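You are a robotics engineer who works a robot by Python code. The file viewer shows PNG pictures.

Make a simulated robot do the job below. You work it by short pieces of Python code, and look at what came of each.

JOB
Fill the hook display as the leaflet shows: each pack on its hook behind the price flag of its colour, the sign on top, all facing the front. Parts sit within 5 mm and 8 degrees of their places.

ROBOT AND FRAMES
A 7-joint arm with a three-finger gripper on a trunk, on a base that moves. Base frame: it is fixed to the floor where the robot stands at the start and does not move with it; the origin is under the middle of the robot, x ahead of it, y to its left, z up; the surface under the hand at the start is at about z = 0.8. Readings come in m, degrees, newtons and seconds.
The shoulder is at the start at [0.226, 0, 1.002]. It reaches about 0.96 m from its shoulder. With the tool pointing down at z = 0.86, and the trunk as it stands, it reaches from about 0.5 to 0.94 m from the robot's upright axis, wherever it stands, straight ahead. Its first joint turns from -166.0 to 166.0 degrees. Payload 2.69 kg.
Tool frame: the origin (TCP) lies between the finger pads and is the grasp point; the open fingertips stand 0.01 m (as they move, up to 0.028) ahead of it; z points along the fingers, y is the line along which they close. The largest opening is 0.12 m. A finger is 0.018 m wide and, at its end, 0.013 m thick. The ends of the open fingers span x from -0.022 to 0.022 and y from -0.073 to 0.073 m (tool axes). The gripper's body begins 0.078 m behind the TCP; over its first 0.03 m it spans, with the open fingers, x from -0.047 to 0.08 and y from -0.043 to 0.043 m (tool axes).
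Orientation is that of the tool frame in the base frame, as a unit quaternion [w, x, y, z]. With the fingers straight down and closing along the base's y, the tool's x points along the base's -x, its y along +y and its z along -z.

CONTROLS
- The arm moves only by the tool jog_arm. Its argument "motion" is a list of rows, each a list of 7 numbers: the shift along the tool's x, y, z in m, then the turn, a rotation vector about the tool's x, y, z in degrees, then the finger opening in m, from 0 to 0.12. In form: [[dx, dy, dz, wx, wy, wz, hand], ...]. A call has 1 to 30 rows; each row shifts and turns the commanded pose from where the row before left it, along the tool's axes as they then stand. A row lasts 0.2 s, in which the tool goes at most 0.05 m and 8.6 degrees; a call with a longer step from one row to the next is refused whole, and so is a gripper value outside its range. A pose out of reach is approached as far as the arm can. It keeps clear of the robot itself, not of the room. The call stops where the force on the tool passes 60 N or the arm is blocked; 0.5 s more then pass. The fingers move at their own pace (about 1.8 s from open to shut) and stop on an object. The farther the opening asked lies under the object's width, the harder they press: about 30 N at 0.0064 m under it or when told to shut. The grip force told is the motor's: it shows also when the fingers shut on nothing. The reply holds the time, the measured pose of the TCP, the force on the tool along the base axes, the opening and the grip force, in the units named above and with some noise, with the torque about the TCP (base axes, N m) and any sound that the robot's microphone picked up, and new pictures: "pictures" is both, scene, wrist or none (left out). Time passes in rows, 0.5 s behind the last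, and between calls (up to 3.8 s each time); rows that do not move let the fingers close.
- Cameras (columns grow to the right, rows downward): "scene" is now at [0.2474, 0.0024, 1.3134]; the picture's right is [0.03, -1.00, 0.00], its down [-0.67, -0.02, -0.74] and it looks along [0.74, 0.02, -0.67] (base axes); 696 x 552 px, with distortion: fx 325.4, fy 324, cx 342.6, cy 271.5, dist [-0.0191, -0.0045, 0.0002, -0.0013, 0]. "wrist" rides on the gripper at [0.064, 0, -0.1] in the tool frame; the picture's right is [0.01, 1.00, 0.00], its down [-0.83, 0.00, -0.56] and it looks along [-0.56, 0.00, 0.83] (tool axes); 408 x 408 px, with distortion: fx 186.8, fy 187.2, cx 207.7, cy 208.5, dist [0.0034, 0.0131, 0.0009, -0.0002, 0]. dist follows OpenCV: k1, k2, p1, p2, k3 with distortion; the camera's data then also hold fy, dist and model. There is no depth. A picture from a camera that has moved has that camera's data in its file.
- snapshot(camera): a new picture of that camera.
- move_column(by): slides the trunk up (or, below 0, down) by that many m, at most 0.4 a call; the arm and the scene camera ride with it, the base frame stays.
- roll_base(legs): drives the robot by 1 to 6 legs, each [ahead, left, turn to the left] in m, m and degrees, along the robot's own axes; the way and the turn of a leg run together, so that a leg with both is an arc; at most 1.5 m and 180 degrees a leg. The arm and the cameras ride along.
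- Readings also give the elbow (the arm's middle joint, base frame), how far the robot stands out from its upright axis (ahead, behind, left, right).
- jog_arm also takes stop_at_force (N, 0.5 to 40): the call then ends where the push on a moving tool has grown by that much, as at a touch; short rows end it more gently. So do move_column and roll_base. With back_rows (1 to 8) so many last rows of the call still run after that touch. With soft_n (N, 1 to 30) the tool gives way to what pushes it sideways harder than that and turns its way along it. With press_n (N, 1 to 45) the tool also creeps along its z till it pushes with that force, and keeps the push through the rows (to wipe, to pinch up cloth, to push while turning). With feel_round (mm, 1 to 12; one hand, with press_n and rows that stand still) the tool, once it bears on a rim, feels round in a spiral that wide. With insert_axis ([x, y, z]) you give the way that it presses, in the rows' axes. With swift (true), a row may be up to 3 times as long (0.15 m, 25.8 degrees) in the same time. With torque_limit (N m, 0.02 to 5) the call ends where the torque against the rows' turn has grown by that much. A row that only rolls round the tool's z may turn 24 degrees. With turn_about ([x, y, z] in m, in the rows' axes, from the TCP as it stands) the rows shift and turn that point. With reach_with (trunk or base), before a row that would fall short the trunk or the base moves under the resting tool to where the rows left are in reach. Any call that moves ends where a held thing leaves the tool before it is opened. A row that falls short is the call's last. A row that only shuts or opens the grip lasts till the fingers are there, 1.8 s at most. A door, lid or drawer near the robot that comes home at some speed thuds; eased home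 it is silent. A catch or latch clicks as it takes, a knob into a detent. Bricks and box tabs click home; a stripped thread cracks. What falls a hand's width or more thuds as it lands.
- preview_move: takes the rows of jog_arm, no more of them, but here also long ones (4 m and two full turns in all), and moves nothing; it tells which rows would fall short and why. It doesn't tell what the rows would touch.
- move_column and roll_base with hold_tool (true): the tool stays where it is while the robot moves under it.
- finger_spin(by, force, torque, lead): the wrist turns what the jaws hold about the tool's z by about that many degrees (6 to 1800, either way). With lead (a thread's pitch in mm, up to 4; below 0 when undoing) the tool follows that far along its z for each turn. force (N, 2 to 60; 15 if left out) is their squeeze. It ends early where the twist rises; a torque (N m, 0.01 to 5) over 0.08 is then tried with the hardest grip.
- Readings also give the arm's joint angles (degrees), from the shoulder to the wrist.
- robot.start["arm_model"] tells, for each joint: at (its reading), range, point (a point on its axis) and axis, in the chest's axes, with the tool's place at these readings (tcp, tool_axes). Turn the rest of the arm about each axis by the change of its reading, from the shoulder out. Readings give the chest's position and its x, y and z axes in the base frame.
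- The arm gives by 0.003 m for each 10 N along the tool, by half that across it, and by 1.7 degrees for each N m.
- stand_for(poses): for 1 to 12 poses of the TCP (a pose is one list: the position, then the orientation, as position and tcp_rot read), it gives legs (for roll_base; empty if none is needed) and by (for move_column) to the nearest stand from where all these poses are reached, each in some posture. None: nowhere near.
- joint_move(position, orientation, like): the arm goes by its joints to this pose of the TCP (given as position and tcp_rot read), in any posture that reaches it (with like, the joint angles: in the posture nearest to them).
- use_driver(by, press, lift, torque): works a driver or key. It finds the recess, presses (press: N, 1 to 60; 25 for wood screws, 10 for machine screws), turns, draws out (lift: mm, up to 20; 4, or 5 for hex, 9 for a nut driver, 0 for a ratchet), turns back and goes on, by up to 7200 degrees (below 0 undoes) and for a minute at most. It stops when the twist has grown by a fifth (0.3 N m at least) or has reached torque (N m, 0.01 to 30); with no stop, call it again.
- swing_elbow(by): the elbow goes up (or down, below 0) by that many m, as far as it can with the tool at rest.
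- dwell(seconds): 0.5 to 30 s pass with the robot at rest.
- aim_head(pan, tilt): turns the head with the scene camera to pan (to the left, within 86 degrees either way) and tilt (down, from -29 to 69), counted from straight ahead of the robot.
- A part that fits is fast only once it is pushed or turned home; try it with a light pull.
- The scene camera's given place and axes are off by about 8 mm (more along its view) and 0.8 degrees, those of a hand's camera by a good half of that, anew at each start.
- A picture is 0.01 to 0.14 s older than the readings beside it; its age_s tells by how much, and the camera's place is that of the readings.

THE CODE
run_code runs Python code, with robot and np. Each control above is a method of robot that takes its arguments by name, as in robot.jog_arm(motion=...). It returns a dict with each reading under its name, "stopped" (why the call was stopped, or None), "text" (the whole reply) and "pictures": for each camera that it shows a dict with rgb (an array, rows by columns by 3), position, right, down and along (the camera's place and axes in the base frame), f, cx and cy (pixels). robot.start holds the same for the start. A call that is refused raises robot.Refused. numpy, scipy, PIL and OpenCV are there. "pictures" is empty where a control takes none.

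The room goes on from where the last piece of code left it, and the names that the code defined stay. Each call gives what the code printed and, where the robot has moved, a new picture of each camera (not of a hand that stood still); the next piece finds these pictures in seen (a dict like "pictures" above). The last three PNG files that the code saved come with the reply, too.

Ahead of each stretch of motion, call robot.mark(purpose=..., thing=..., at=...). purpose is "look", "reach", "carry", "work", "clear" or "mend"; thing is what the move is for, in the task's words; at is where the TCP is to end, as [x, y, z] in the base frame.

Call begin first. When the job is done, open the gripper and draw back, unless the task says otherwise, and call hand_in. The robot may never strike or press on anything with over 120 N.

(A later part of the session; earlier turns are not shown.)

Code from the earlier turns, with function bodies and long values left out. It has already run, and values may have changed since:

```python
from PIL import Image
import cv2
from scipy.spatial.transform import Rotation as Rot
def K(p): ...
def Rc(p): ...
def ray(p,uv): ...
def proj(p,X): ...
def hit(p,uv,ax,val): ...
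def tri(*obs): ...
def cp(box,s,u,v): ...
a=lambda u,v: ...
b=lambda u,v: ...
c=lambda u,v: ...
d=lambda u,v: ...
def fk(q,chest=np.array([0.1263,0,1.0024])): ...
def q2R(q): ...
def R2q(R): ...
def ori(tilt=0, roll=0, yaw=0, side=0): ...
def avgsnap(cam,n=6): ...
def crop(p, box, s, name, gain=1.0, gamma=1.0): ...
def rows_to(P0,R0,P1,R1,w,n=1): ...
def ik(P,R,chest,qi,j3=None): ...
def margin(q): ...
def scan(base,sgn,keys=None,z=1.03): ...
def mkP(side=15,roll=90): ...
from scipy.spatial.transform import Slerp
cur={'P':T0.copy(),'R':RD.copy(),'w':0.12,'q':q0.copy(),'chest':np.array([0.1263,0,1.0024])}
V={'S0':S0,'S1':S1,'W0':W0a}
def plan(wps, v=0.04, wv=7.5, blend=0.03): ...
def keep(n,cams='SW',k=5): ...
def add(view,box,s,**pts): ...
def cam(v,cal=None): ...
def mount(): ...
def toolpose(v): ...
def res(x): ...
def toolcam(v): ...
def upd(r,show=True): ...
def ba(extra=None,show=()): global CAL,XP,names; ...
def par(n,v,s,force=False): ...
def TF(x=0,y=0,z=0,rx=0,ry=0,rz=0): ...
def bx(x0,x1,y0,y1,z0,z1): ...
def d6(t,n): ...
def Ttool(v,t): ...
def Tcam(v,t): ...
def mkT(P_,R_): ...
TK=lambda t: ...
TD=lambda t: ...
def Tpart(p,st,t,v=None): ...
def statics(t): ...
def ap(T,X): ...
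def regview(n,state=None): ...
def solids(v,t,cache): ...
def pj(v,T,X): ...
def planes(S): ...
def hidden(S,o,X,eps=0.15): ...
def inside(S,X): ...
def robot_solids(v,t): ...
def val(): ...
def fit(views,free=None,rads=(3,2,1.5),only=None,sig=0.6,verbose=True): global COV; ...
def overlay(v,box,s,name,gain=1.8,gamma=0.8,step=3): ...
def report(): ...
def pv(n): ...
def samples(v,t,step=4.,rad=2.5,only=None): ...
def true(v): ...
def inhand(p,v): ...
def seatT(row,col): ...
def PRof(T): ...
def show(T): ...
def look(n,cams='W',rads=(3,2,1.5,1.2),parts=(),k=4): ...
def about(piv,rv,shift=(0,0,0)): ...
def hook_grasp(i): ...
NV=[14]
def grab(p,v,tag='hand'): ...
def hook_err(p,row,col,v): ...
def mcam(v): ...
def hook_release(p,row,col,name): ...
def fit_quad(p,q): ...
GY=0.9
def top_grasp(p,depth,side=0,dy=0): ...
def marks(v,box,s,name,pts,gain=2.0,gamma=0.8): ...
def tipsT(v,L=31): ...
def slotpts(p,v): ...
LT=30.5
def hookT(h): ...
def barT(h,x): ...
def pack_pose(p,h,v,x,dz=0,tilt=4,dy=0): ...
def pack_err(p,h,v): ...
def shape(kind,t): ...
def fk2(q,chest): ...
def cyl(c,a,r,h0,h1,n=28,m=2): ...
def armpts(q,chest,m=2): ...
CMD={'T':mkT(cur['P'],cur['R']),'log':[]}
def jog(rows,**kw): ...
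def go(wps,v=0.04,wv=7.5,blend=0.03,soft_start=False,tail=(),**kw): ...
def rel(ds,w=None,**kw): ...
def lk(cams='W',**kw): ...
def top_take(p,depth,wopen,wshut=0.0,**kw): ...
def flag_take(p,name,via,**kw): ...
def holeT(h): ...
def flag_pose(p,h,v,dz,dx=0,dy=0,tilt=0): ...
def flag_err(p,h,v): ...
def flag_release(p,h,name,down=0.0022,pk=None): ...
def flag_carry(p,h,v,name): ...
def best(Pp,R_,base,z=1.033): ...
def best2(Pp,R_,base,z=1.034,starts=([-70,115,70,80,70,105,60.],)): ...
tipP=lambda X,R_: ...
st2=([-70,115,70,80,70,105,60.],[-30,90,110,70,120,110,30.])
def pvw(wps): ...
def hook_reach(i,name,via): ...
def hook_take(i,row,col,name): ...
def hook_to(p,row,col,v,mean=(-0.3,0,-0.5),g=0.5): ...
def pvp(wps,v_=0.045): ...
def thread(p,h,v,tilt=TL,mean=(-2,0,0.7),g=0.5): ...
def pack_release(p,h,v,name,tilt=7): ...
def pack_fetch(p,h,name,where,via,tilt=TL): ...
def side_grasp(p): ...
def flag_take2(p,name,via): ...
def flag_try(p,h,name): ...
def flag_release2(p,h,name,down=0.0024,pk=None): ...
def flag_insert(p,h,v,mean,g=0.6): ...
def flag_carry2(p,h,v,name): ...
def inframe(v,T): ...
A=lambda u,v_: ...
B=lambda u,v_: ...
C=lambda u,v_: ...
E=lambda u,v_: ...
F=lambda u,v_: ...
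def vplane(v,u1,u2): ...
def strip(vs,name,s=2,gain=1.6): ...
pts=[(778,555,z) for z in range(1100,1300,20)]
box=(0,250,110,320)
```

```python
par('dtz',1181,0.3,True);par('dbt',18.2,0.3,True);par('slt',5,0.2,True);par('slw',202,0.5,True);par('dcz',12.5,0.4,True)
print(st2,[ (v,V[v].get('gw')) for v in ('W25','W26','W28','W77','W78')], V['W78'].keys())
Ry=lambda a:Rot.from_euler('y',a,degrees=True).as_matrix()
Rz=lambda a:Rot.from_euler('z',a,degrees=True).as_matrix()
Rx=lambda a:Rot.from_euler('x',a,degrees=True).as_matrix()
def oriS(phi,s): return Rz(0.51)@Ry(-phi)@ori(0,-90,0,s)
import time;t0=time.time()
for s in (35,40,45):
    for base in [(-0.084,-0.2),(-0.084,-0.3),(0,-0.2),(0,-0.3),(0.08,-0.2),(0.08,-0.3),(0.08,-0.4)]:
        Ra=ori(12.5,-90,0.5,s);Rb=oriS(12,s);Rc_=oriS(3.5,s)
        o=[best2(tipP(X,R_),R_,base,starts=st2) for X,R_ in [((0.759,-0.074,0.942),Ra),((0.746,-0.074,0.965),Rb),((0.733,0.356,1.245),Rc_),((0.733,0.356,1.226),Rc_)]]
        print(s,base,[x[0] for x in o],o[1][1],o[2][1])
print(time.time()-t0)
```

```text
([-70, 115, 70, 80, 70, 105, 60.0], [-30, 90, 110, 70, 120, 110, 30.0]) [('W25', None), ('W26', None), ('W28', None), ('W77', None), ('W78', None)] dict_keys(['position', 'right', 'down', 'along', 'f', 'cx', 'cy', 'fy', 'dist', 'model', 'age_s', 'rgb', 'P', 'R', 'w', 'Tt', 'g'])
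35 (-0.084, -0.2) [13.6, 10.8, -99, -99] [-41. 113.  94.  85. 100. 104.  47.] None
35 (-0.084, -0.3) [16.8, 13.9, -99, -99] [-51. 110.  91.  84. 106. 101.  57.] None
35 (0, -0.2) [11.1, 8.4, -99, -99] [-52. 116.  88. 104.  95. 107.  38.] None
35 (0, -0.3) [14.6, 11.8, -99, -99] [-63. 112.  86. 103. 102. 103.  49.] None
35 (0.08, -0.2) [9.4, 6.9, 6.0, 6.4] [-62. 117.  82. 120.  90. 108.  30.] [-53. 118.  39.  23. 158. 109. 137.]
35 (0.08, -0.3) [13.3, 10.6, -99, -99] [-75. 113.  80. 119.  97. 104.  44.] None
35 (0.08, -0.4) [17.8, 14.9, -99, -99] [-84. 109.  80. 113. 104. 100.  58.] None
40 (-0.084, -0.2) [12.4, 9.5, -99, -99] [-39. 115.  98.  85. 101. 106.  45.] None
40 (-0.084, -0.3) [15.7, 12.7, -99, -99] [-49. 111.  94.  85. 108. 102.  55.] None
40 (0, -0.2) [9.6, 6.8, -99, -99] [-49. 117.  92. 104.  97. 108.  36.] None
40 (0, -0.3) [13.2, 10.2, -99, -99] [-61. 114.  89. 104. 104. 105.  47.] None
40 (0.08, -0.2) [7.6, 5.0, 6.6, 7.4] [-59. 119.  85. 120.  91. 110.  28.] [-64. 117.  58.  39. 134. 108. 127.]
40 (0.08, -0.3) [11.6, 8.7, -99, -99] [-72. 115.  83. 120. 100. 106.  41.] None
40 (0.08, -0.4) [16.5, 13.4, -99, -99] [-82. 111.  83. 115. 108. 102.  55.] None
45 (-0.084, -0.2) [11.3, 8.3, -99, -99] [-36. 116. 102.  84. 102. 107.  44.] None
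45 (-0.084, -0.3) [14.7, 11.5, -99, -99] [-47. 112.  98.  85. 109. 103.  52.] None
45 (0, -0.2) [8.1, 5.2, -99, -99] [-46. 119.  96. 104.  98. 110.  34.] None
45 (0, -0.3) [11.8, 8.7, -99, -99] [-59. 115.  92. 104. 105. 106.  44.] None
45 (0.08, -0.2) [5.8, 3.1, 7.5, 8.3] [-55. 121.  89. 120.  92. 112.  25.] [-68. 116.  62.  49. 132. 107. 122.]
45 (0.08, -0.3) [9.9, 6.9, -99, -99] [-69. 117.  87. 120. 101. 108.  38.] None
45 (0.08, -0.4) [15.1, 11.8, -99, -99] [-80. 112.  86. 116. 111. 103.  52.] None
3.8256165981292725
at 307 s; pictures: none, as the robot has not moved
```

```python
print([l for l in cur['r']['text'].split('\n') if l.startswith(('stands out','trunk travel','robot x','joints allow'))])
base=(0.08,-0.2)
for X in [(0.68,-0.1,1.0),(0.70,-0.03,1.1),(0.70,0.03,1.2),(0.70,0.07,1.26),(0.70,0.15,1.27),(0.71,0.25,1.27),(0.72,0.32,1.26)]:
    print(X,{(phi,s):best2(tipP(X,oriS(phi,s)),oriS(phi,s),base,starts=st2)[0] for phi in (10,25,40) for s in (20,35,50)})
for s in (33,36,39):
  for bx in (0.04,0.06,0.08):
    for by in (-0.14,-0.17,-0.2):
        base=(bx,by);Ra=ori(12.5,-90,0.5,s);Rb=oriS(12,s);Rc_=oriS(3.5,s)
        o=[best2(tipP(X,R_),R_,base,starts=st2) for X,R_ in [((0.759,-0.074,0.942),Ra),((0.746,-0.074,0.965),Rb),((0.733,0.356,1.245),Rc_),((0.733,0.356,1.226),Rc_)]]
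        print(s,base,[x[0] for x in o],o[1][1],o[2][1])
```

```text
["joints allow a turn about the tool's z of: [200.0, -30.0]", 'trunk travel left (down, up): [-0.61, 0.003]', 'robot x, y, heading: [-0.0839, 0.0513, 0.0]', 'stands out: [0.721, 0.306, 0.381, 0.306]']
(0.68, -0.1, 1.0) {(10, 20): 9.0, (10, 35): 2.8, (10, 50): -2.9, (25, 20): 10.2, (25, 35): 5.0, (25, 50): -2.0, (40, 20): -1.1, (40, 35): 0.5, (40, 50): -2.1}
(0.7, -0.03, 1.1) {(10, 20): 4.0, (10, 35): -0.6, (10, 50): -5.4, (25, 20): 10.3, (25, 35): 3.8, (25, 50): -2.7, (40, 20): 14.8, (40, 35): 8.1, (40, 50): -0.6}
(0.7, 0.03, 1.2) {(10, 20): -1.9, (10, 35): -4.5, (10, 50): -7.4, (25, 20): 5.4, (25, 35): 1.2, (25, 50): -3.5, (40, 20): 13.3, (40, 35): 7.2, (40, 50): 0.4}
(0.7, 0.07, 1.26) {(10, 20): -5.9, (10, 35): -6.9, (10, 50): -8.3, (25, 20): 1.9, (25, 35): -0.7, (25, 50): -3.8, (40, 20): 10.3, (40, 35): 6.0, (40, 50): 0.8}
(0.7, 0.15, 1.27) {(10, 20): -4.8, (10, 35): -4.0, (10, 50): -4.1, (25, 20): 3.4, (25, 35): 2.6, (25, 50): 0.8, (40, 20): 12.4, (40, 35): 9.9, (40, 50): 6.2}
(0.71, 0.25, 1.27) {(10, 20): -2.6, (10, 35): 0.3, (10, 50): 1.9, (25, 20): 5.3, (25, 35): 6.9, (25, 50): 7.1, (40, 20): 14.7, (40, 35): 14.6, (40, 50): 12.9}
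(0.72, 0.32, 1.26) {(10, 20): -99, (10, 35): 4.2, (10, 50): 6.8, (25, 20): 6.9, (25, 35): 10.4, (25, 50): 11.9, (40, 20): 16.2, (40, 35): 18.1, (40, 50): 17.9}
33 (0.04, -0.14) [9.2, 6.7, 3.5, 3.8] [-50. 117.  85. 111.  89. 108.  28.] [-49. 121.  53.  23. 143. 112. 130.]
33 (0.04, -0.17) [10.0, 7.5, -99, -92.0] [-54. 117.  84. 112.  90. 108.  31.] None
33 (0.04, -0.2) [10.9, 8.3, -99, -99] [-58. 116.  84. 112.  92. 107.  35.] None
33 (0.06, -0.14) [8.7, 6.3, 2.3, 3.2] [-52. 118.  84. 115.  87. 109.  26.] [-59. 122.  64.  36. 123. 113. 123.]
33 (0.06, -0.17) [9.6, 7.1, 3.8, 4.9] [-56. 117.  83. 116.  89. 108.  29.] [-48. 120.  38.  17. 160. 109. 136.]
33 (0.06, -0.2) [10.5, 8.0, -99, -99] [-61. 116.  82. 116.  91. 107.  33.] None
33 (0.08, -0.14) [8.3, 5.9, 1.7, 2.7] [-54. 118.  82. 118.  86. 109.  24.] [-66. 122.  66.  43. 116. 113. 119.]
33 (0.08, -0.17) [9.2, 6.8, 3.4, 4.2] [-58. 117.  81. 119.  88. 108.  27.] [-61. 121.  60.  33. 128. 112. 127.]
33 (0.08, -0.2) [10.1, 7.7, -99, 6.2] [-63. 116.  80. 120.  90. 107.  31.] None
36 (0.04, -0.14) [8.1, 5.6, 3.6, 4.3] [-48. 118.  87. 111.  89. 109.  27.] [-55. 120.  62.  34. 130. 111. 123.]
36 (0.04, -0.17) [8.9, 6.4, -99, 6.4] [-52. 118.  86. 112.  91. 109.  30.] None
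36 (0.04, -0.2) [9.9, 7.2, -99, -99] [-56. 117.  86. 112.  93. 108.  33.] None
36 (0.06, -0.14) [7.6, 5.2, 2.7, 3.7] [-50. 119.  86. 114.  88. 110.  25.] [-63. 121.  66.  42. 121. 112. 119.]
36 (0.06, -0.17) [8.5, 6.0, 4.7, 5.4] [-54. 118.  85. 116.  90. 109.  28.] [-57. 119.  58.  32. 136. 110. 128.]
36 (0.06, -0.2) [9.4, 6.8, -99, 7.7] [-59. 117.  84. 116.  92. 108.  31.] None
36 (0.08, -0.14) [7.2, 4.8, 2.2, 3.3] [-52. 119.  84. 118.  86. 110.  22.] [-68. 122.  66.  49. 116. 113. 117.]
36 (0.08, -0.17) [8.1, 5.6, 3.9, 4.8] [-57. 118.  83. 119.  88. 109.  26.] [-64. 120.  63.  40. 125. 111. 123.]
36 (0.08, -0.2) [9.0, 6.5, 6.1, 6.6] [-61. 118.  82. 120.  90. 109.  30.] [-57. 118.  48.  27. 147. 109. 134.]
39 (0.04, -0.14) [7.1, 4.5, 4.0, 4.7] [-46. 119.  90. 110.  89. 110.  26.] [-59. 120.  65.  41. 127. 111. 120.]
39 (0.04, -0.17) [7.9, 5.3, 6.4, 6.7] [-50. 119.  89. 112.  92. 110.  29.] [-53. 118.  53.  29. 146. 109. 129.]
39 (0.04, -0.2) [8.8, 6.2, -99, 8.4] [-55. 118.  88. 112.  94. 109.  32.] None
39 (0.06, -0.14) [6.6, 4.1, 3.2, 4.2] [-48. 120.  88. 114.  88. 111.  23.] [-65. 121.  66.  48. 121. 112. 117.]
39 (0.06, -0.17) [7.4, 4.8, 5.1, 5.9] [-52. 119.  87. 115.  90. 110.  27.] [-61. 119.  62.  39. 131. 110. 123.]
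39 (0.06, -0.2) [8.4, 5.7, 7.5, 7.9] [-57. 118.  86. 116.  92. 109.  30.] [-53. 117.  43.  26. 157. 107. 134.]
39 (0.08, -0.14) [6.1, 3.6, 2.7, 3.8] [-50. 120.  86. 118.  86. 111.  21.] [-70. 121.  66.  54. 117. 112. 114.]
39 (0.08, -0.17) [7.0, 4.4, 4.5, 5.4] [-55. 120.  85. 119.  89. 111.  25.] [-67. 120.  64.  46. 124. 111. 120.]
39 (0.08, -0.2) [7.9, 5.3, 6.4, 7.2] [-59. 119.  84. 120.  91. 110.  28.] [-62. 118.  57.  37. 136. 109. 128.]
at 307 s; pictures: none, as the robot has not moved
```

```python
box=(90,140,300,315)
crop(V['W76'],box,6,'a.png',2.0,0.8);crop(V['W78'],box,6,'b.png',2.0,0.8)
print(V['W76']['w'],V['W78']['w'],GY,LT)
```

```text
0.0183 0.0035 0.9 30.5
at 307 s; pictures: a.png, b.png
```

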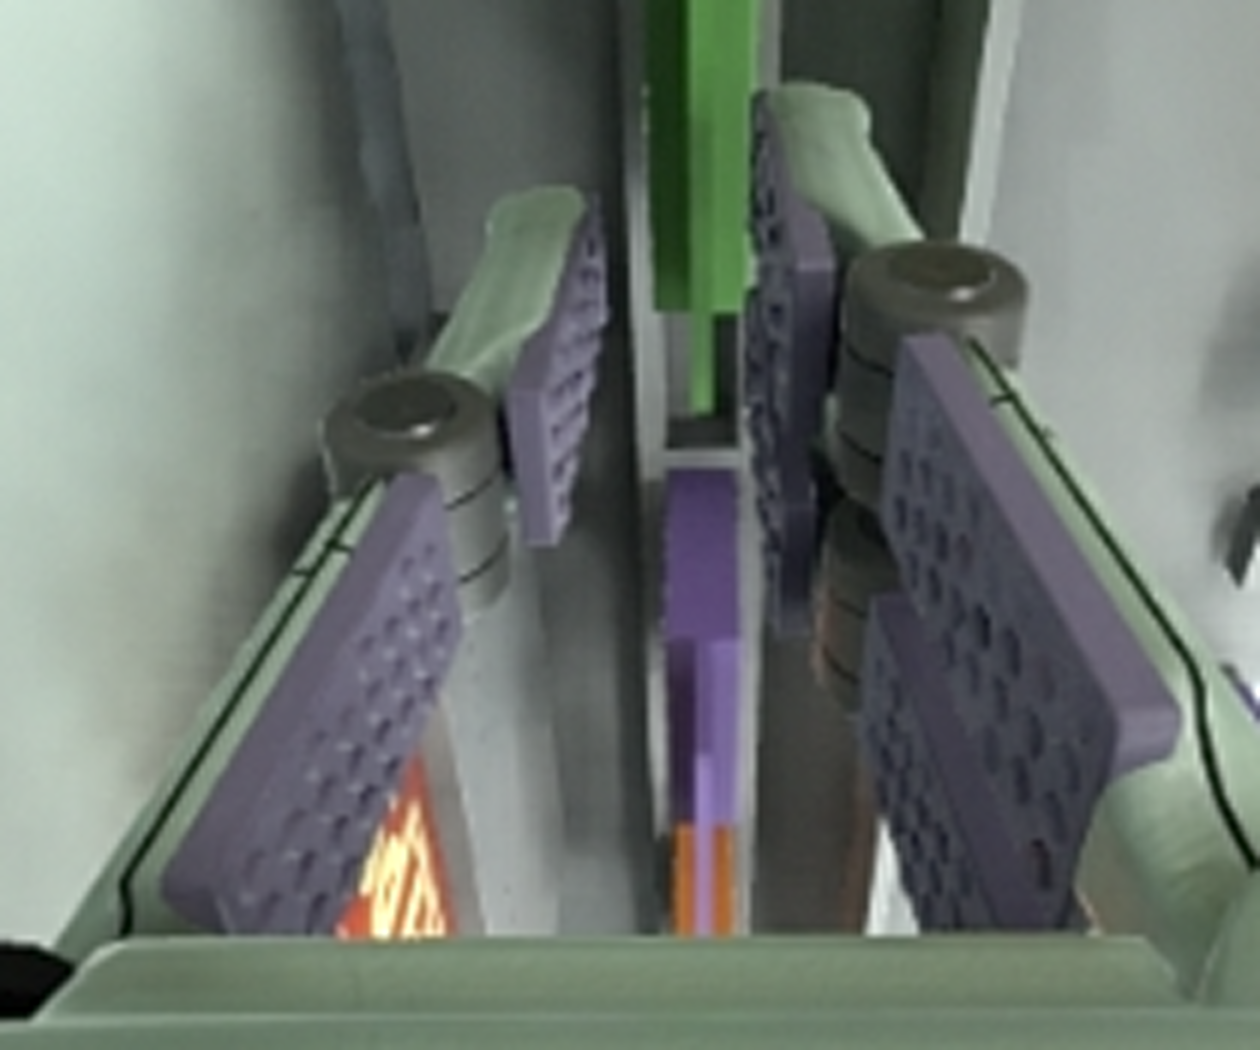

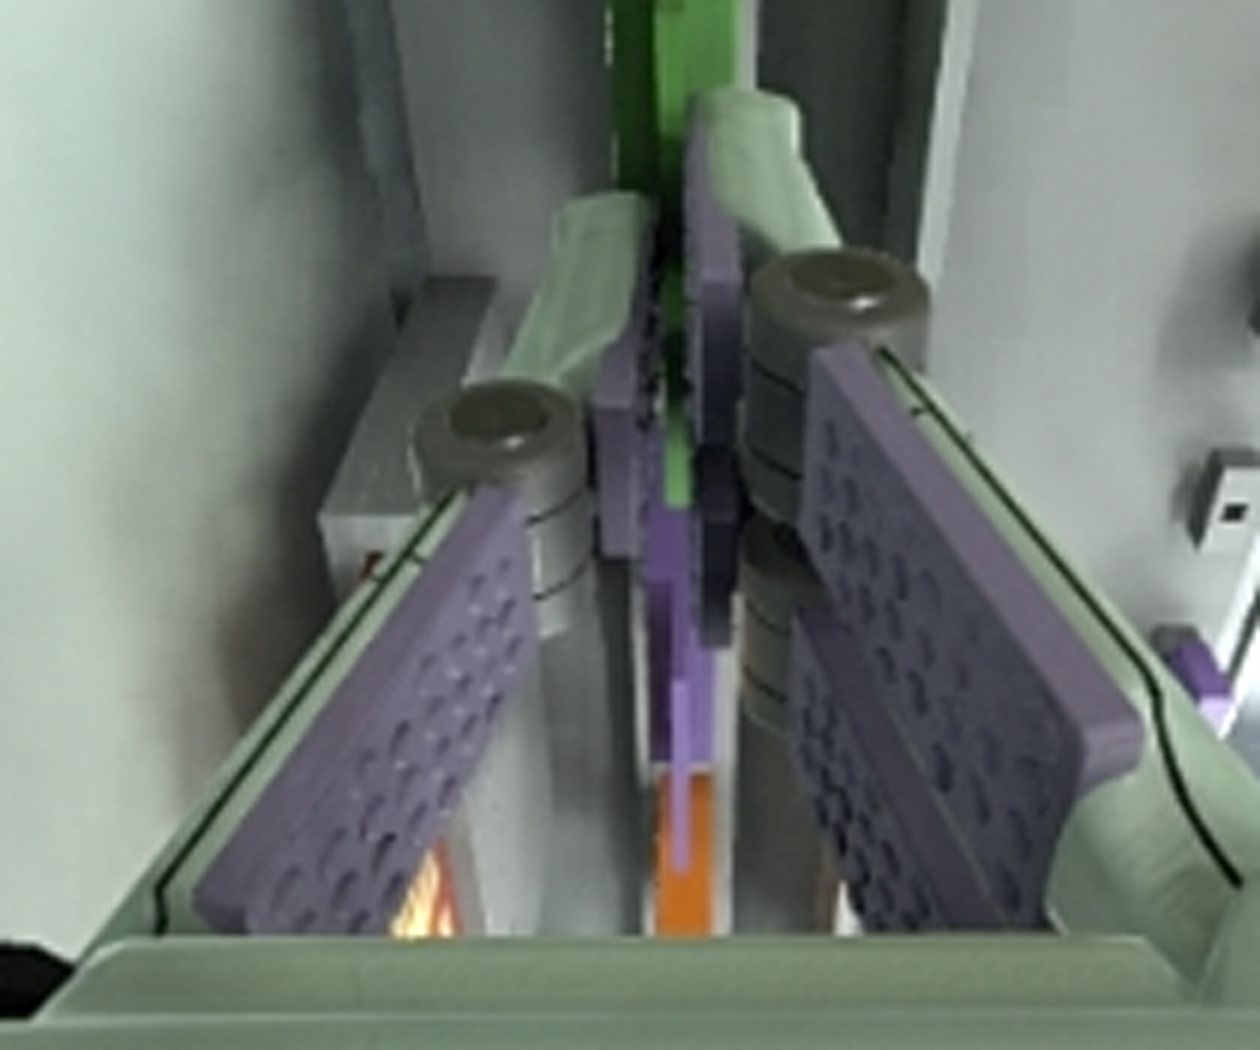

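```python
for v,uv in [('W76',(370,129)),('W76',(345,177)),('W91',(356,78)),('W81',(377,12))]: print(v,np.round(hit(mcam(v),uv,2,0.0),2))
S_=40
def pvlong(wps,off):
    rows=[];p0=cur['P'];R0=cur['R']
    for X,R_ in wps:
        p=tipP(X,R_)-off;rows.append([float(x) for x in list(R0.T@(p-p0))+list(np.degrees(Rot.from_matrix(R0.T@R_).as_rotvec()))+[0.0125]]);p0=p;R0=R_
    return robot.preview_move(motion=rows)['text']
path=[((0.694,-0.10,1.02),ori(20,-90,0.5,25)),((0.757,-0.068,0.975),ori(14,-90,0.5,S_)),((0.758,-0.068,0.942),ori(14,-90,0.5,S_)),((0.746,-0.068,0.965),oriS(12,S_)),((0.735,-0.068,0.99),oriS(20,S_-2)),
      ((0.71,0.02,1.19),oriS(40,32)),((0.71,0.12,1.26),oriS(40,35)),((0.72,0.28,1.26),oriS(20,S_)),((0.731,0.362,1.248),oriS(4,S_)),((0.732,0.362,1.226),oriS(4,S_))]
for base in [(0.06,-0.2),(0.07,-0.2),(0.05,-0.19),(0.07,-0.21),(0.07,-0.19),(0.05,-0.21)]:
    off=np.array([base[0]+0.0839,base[1]-0.0513,0])
    print(base,[best2(tipP(X,R_),R_,base,starts=st2)[0] for X,R_ in path],best2(tipP(*path[-2]),path[-2][1],base,starts=st2)[1]);print('   ',pvlong(path,off))
```

```text
W76 [-0.17 -0.13  0.  ]
W76 [-0.16  0.15  0.  ]
W91 [0.1  0.15 0.  ]
W81 [0.11 0.15 0.  ]
(0.06, -0.2) [9.6, 6.8, 8.6, 5.6, 6.1, 8.4, 8.9, 7.2, 7.7, 8.6] [-54. 116.  43.  27. 156. 106. 134.]
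    every row is in reach
(0.07, -0.2) [9.5, 6.6, 8.4, 5.4, 5.9, 8.4, 8.9, 7.1, 7.5, 8.2] [-59. 116.  51.  33. 145. 107. 131.]
    every row is in reach
(0.05, -0.19) [9.3, 6.6, 8.5, 5.5, 5.9, 7.8, 8.3, 6.8, 7.4, 8.3] [-52. 117.  44.  26. 157. 106. 133.]
    every row is in reach
(0.07, -0.21) [10.0, 6.9, 8.7, 5.7, 6.3, 9.0, 9.4, 7.6, 8.0, 8.9] [-55. 116.  43.  27. 156. 106. 135.]
    every row is in reach
(0.07, -0.19) [9.1, 6.2, 8.0, 5.0, 5.5, 7.7, 8.3, 6.6, 6.7, 7.5] [-61. 117.  56.  37. 138. 108. 127.]
    every row is in reach
(0.05, -0.21) [10.1, 7.4, 9.2, 6.1, 6.7, 9.0, 9.4, 7.8, -99, 9.6] None
    would fall short: row 9 (row 9: joint 2 at its end (1 is at the shoulder); short by 0.007 m and 1.0 degrees; another posture of the arm reaches the last pose; with reach_with the robot looks for a place from which the rows are in reach)
at 307 s; pictures: scene, wrist
```

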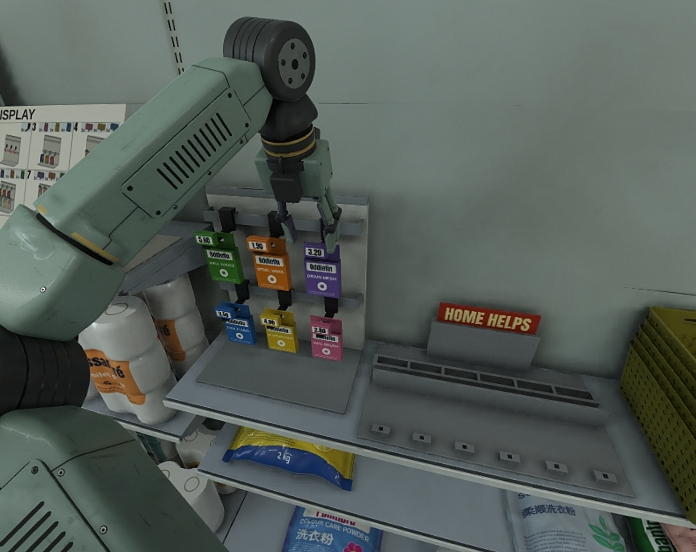

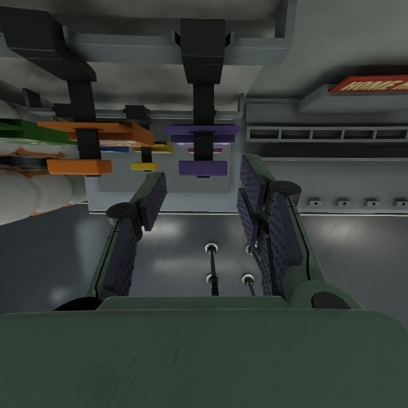

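```python
def handpts(w):
    h=w*500;P_=[]
    for z in np.linspace(30,-12,5):
        P_+=[(x,h+y,z) for x in (-22,0,22) for y in (0,13)]+[(x,-h-y,z) for x in (-9,9) for y in (0,13)]
    P_+=[(x,h+20,-20) for x in (-24,24)]+[(x,-h-20,-20) for x in (-11,11)]
    P_+=[(x,y,z) for x in (-36,0,36) for y in (-43,0,43) for z in (-78,-110,-145)]
    P_+=[(x,y,z) for x in (50,82) for y in (-22,22) for z in (-88,-125)]+[(-47,y,z) for y in (-18,18) for z in (-85,-125)]
    P_+=[(38*np.cos(a),38*np.sin(a),z) for a in np.arange(0,6.2,.5) for z in (-150,-190,-220)]
    return np.array(P_,float)+[0,0.6,0]
OB={'board':((727,186,800),(746,526,1181)),'rails':((686,190,930),(727,522,1151)),'packs':((640,215,830),(668,495,1125)),'flags':((606,229,930),(690,481,1133)),
    'basket':((440,-800,800),(780,-350,1010)),'holder':((747,-183,800),(769,33,908)),'kit':((480,-310,700),(780,160,847)),'leaf':((480,550,1000),(780,900,1345))}
wallx=lambda y:779.5-(y+75)*np.tan(np.radians(0.51))
def clear(Pts):
    o={k:np.linalg.norm(np.maximum(np.maximum(np.array(a)-Pts,Pts-np.array(b)),0),axis=1).min() for k,(a,b) in OB.items()};o['wall']=(wallx(Pts[:,1])-Pts[:,0]).min();return o
def sweep(rows,T0=None,pts=None,w=None):
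    T=mkT(cur['P'],cur['R']) if T0 is None else T0.copy();best={}
    for i,x in enumerate(rows):
        for k in range(3):
            Tk=T@TF(*(np.array(x[:3])*1000*(k+1)/3),*(np.array(x[3:6])*(k+1)/3));hp=handpts(x[6] if w is None else w) if pts is None else pts
            for n,d_ in clear(hp@Tk[:3,:3].T+Tk[:3,3]).items():
                if d_<best.get(n,(1e9,))[0]: best[n]=(round(float(d_),1),i)
        T=Tk
    return best
BASE=(0.07,-0.212);off=np.array([BASE[0]+0.0839,BASE[1]-0.0513,0])
R1=ori(22,-90,0.5,22);P1=tipP((0.694,-0.10,1.06),R1)-off
Rv=Slerp([0,1],Rot.from_matrix([cur['R'],R1]))(0.35).as_matrix();Pv=tipP((0.572,0.222,1.135),Rv)
wp1=[(Pv,Rv,0.03),(P1,R1,0.0125)]
rows=plan(wp1,0.04,7.5,0.06);print(len(rows),sweep(rows,w=0.056));print(robot.preview_move(motion=rows)['text'])
path=[((0.694,-0.10,1.06),R1),((0.757,-0.084,0.975),ori(14,-90,0.5,S_)),((0.758,-0.084,0.942),ori(14,-90,0.5,S_)),((0.746,-0.084,0.965),oriS(12,S_)),((0.735,-0.084,0.99),oriS(20,S_-2)),
      ((0.71,0.0,1.19),oriS(40,32)),((0.71,0.10,1.26),oriS(40,35)),((0.72,0.27,1.26),oriS(20,S_)),((0.731,0.349,1.25),oriS(4,S_+2)),((0.732,0.346,1.226),oriS(4,S_))]
print([best2(tipP(X,R_),R_,BASE,starts=st2) for X,R_ in path]);print(pvlong(path,off))
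```

```text
15 {'board': (100.2, 0), 'rails': (59.2, 0), 'packs': (28.6, 0), 'flags': (8.8, 7), 'basket': (412.1, 14), 'holder': (262.5, 14), 'kit': (190.7, 14), 'leaf': (253.4, 0), 'wall': (134.6, 0)}
every row is in reach
[(9.6, array([-78., 114.,  56., 125.,  81., 105.,  42.])), (6.4, array([-60., 118.,  83., 120.,  96., 109.,  38.])), (8.2, array([-59., 116.,  87., 121.,  98., 107.,  35.])), (5.2, array([-58., 119.,  86., 118.,  92., 110.,  29.])), (5.7, array([-64., 118.,  78., 124.,  94., 109.,  25.])), (7.9, array([-87., 116.,  46., 118.,  96., 107.,  44.])), (8.4, array([-89., 116.,  44., 103., 102., 107.,  63.])), (7.2, array([-80., 117.,  55.,  70., 116., 108.,  99.])), (7.6, array([-61., 116.,  55.,  38., 141., 107., 128.])), (7.9, array([-65., 116.,  61.,  43., 131., 107., 123.]))]
every row is in reach
at 307 s; pictures: scene, wrist
```

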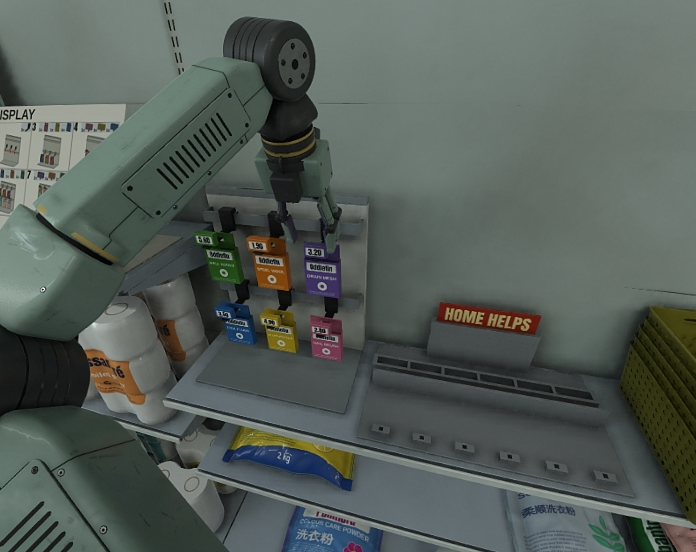

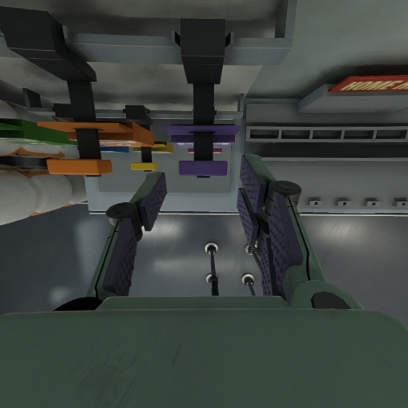

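```python
Pv=tipP((0.566,0.214,1.138),Rv);wp1=[(Pv,Rv,0.0125),(P1,R1,0.0125)]
robot.mark(purpose='reach',thing='sign',at=[float(x) for x in tipP((0.758,-0.084,0.942),ori(14,-90,0.5,S_))])
r=go(wp1,blend=0.06)
if not r['stopped']:
    r=robot.roll_base(legs=[[float(off[0]),float(off[1]),0.0]]);upd(r);CMD['reset']=True
    print([l for l in r['text'].split('\n') if l.startswith(('stands out','trunk travel','robot x'))])
    v=lk('WS',rads=(6,4,3,2,1.5,1.2))
    overlay(v,(0,0,408,310),3,'a.png');overlay('S'+v[1:],(0,0,696,552),2,'b.png',1.4)
```

```text
P [0.5305 0.152  1.0856] t: 310.9 | wrist_force: [0.6, -0.3, -0.5] | moment: [-0.02, -0.02, 0.01] | gripper_width: 0.0125 | finger_force: 0.1 | joint angles: [-75.9, 113.0, 55.1, 124.9, 81.5, 107.5, 41.4] | elbow: [0.2509, 0.3601, 1.1941] | chest position: [0.0423, 0.0508, 1.0329]
P [ 0.6871 -0.1139  1.087 ] t: 313.6 | wrist_force: [-0.1, -1.0, 0.1] | moment: [0.0, -0.01, 0.0] | gripper_width: 0.0125 | finger_force: 0.0 | joint angles: [-76.1, 113.0, 54.9, 125.0, 81.5, 107.5, 41.3] | elbow: [0.405, 0.0948, 1.1938] | chest position: [0.1999, -0.2135, 1.0327]
['trunk travel left (down, up): [-0.611, 0.003]', 'robot x, y, heading: [0.0741, -0.2158, 0.1]', 'stands out: [0.64, 0.306, 0.378, 0.306]']
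Traceback (most recent call last):
  File "code21", line 4, in samples
    s=_samples0(v,t,step,rad,only);S,_=solids(v,t,{});T=Tcam(v,t);si,ii,jj,tt=s['si'],s['ii'],s['jj'],s['tt']
  File "code19", line 115, in samples
    S,L=solids(v,t,{});T=Tcam(v,t);H_,W_=V[v]['rgb'].shape[:2];rec=[]
        ~~~~~~^^^^^^^^
  File "code19", line 74, in solids
    if 'st' not in cache: cache['st']=statics(t);cache['sh']={k:np.array(shape(k,t)) for k in 'hfps'}
                                      ~~~~~~~^^^
  File "code19", line 51, in statics
    k=[bx(t['tx0'],140,-t['tw']/2,t['tw']/2,t['tz']-2,t['tz']),bx(0,t['rt'],-t['krw']/2,t['krw']/2,t['tz'],t['krz']),bx(t['wx'],t['wx']+t['wt'],-t['ww']/2,t['ww']/2,t['tz'],t['wz']),bx(t['sx']+t['shx'],t['sx']-t['shx'],-t['shw']/2,t['shw']/2,t['tz'],t['shz'])]
       ~~^^^^^^^^^^^^^^^^^^^^^^^^^^^^^^^^^^^^^^^^^^^^^^^^^^^^^
TypeError: 'float' object is not callable
at 314 s; pictures: scene, wrist
```

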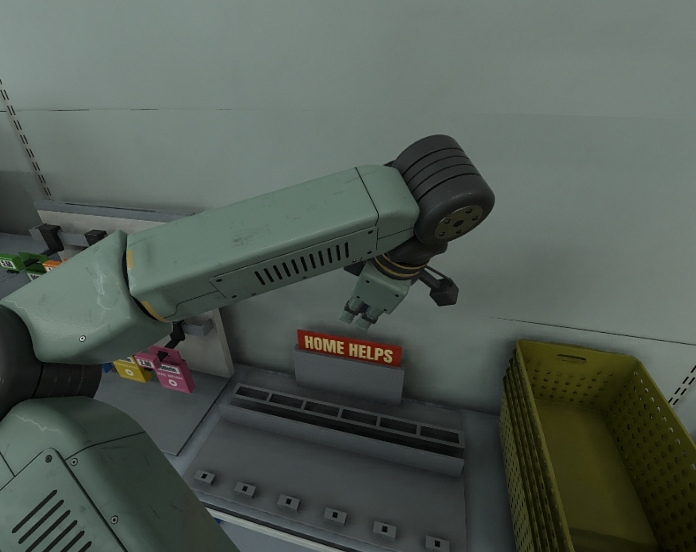

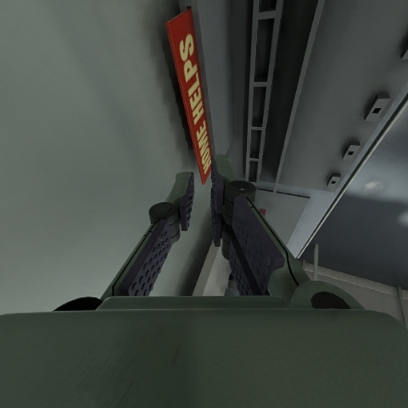

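```python
def bx(x0,x1,y0,y1,z0,z1): return np.array([[x,y,z] for x in(x0,x1) for y in(y0,y1) for z in(z0,z1)],float)
NV[0]=110;CMD['reset']=True
v=lk('WS',rads=(6,4,3,2,1.5,1.2));print(pv('S111'))
overlay(v,(100,0,408,310),4,'a.png');overlay('S'+v[1:],(0,0,696,552),2,'b.png',1.4);
```

```text
view 111 [ 0.18  0.36  0.29 -0.1   0.01 -0.04] TCP [ 0.6867 -0.1139  1.0865]
   true-cmd [0. 0. 0.] [0. 0. 0.]
[-0.    0.02 -0.06 -0.03 -0.01 -0.02]
at 314 s; pictures: a.png, b.png
```

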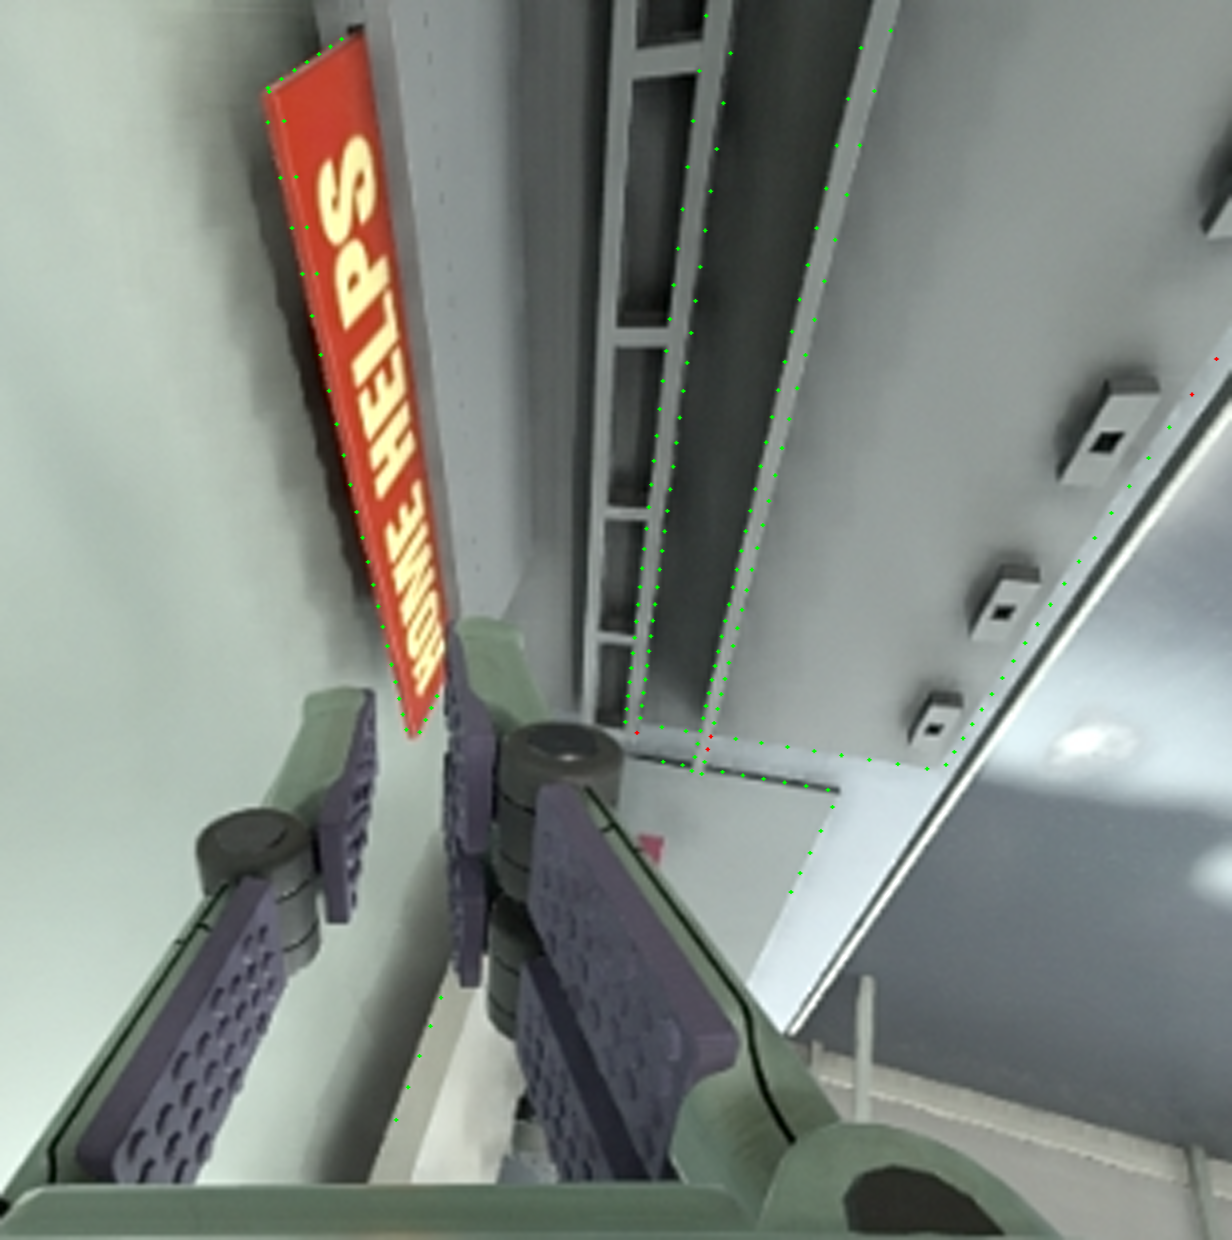

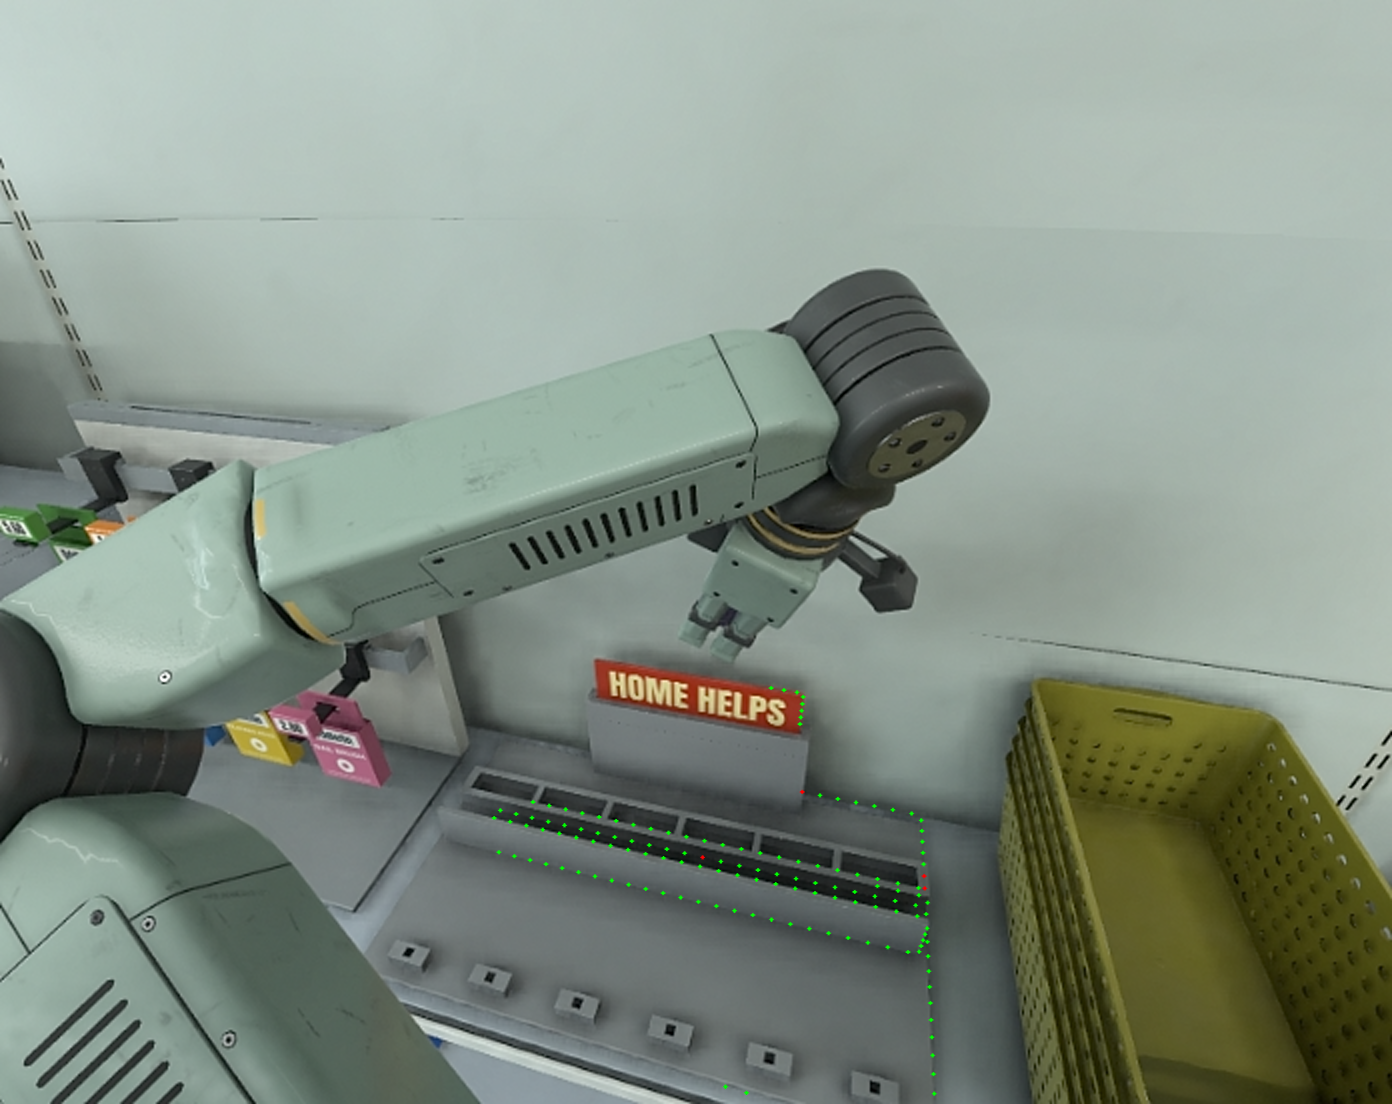

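```python
def rect_wall(v,x,y0,y1,z0,z1,res=0.5):
    ys=np.arange(y1,y0,-res);zs=np.arange(z1,z0,-res);Y,Z=np.meshgrid(ys,zs)
    u=pj(v,Tcam(v,val()),np.stack([np.full_like(Y,x),Y,Z],-1)).astype(np.float32)
    return cv2.remap(V[v]['rgb'].astype(np.float32).mean(2),u[...,0],u[...,1],cv2.INTER_CUBIC),ys
def upright(v,x,yc,z0,z1):
    im,ys=rect_wall(v,x,yc-32,yc+32,z0,z1);bg=np.percentile(im,85,axis=0);pr=np.maximum((bg-im).mean(0)-np.median((bg-im).mean(0)),0);pr=np.where(pr>0.3*pr.max(),pr,0);return round(float((pr*ys).sum()/pr.sum()),1)
for x in (765,772,779,786):
    print(x,'left',[upright(v,x,555+(x-772)*1.2,z0,z1) for v,z0,z1 in (('S1',1210,1320),('S110',1400,1480),('S111',1210,1320))],'W81',upright('W81',x,555+(x-772),1165,1200))
print(hit(mcam('S111'),(684,384),0,0.783),hit(mcam('S0'),(678,203),0,0.783))
yc=hit(mcam('S0'),(678,203),0,0.783)[1]*1000
for x in (775,782,789,796):
    print(x,'right',[upright(v,x,yc-(x-783),965,1025) for v in ('S0','S2','S111')])
```

```text
765 left [549.4, 550.7, 534.2] W81 548.7
772 left [555.8, 556.2, 545.5] W81 559.7
779 left [562.2, 561.7, 556.9] W81 565.0
786 left [568.8, 567.1, 568.2] W81 574.0
[ 0.783  -0.6214  0.9545] [ 0.783  -0.6189  1.0044]
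775 right [-617.3, -610.8, -615.8]
782 right [-627.8, -619.1, -618.6]
789 right [-637.8, -627.1, -624.1]
796 right [-646.0, -635.1, -627.1]
at 314 s; pictures: none, as the robot has not moved
```

```python
TH=13.5;DY=-10.
def sign_grasp(dz,dx=0.5):
    T=Tpart('s1',('kit',),val());R_=ori(TH,-90,val()['kyaw'],S_)
    return (ap(T,np.array([dx,DY,0.]))+[0,0,dz]-R_@[0,0.7,LT])/1000,R_
Ph,Rh=sign_grasp(24,-1.0)
wp=[(Ph+[-0.012,0,0.012],Rh,None),(Ph,Rh,None)]
rows=plan(wp,0.025,5,0.02);print(len(rows),sweep(rows));print(pv('s1kit'))
robot.mark(purpose='reach',thing='sign',at=[float(x) for x in sign_grasp(-13)[0]])
r=go(wp,v=0.025,wv=5,blend=0.02)
v=lk('WS');print('aim',Ph);overlay(v,(100,0,330,310),4,'a.png');crop(V['S'+v[1:]],(250,200,520,420),4,'b.png',1.5,0.8);
```

```text
6 {'board': (250.5, 5), 'rails': (254.6, 4), 'packs': (286.3, 4), 'flags': (296.3, 4), 'basket': (108.5, 5), 'holder': (53.3, 5), 'kit': (113.6, 5), 'leaf': (614.6, 5), 'wall': (3.5, 5)}
[ 0.02  0.06 -0.    0.02 -0.1  -0.07]
P [ 0.7528 -0.0992  1.0013] t: 315.3 | wrist_force: [-0.1, -0.1, -0.5] | moment: [0.0, 0.0, -0.01] | gripper_width: 0.0125 | finger_force: 0.1 | joint angles: [-60.2, 118.7, 82.8, 119.3, 94.8, 108.2, 38.5] | elbow: [0.4858, 0.0425, 1.2075] | chest position: [0.2002, -0.214, 1.0327]
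view 112 [ 0.78  0.67  0.37 -0.01  0.08 -0.08] TCP [ 0.7523 -0.0996  1.0003]
   true-cmd [ 1.2  3.4 -0.4] [-0.14 -0.26  0.27]
aim [ 0.7511 -0.103   1.0007]
at 315 s; pictures: scene, wrist, a.png, b.png
```

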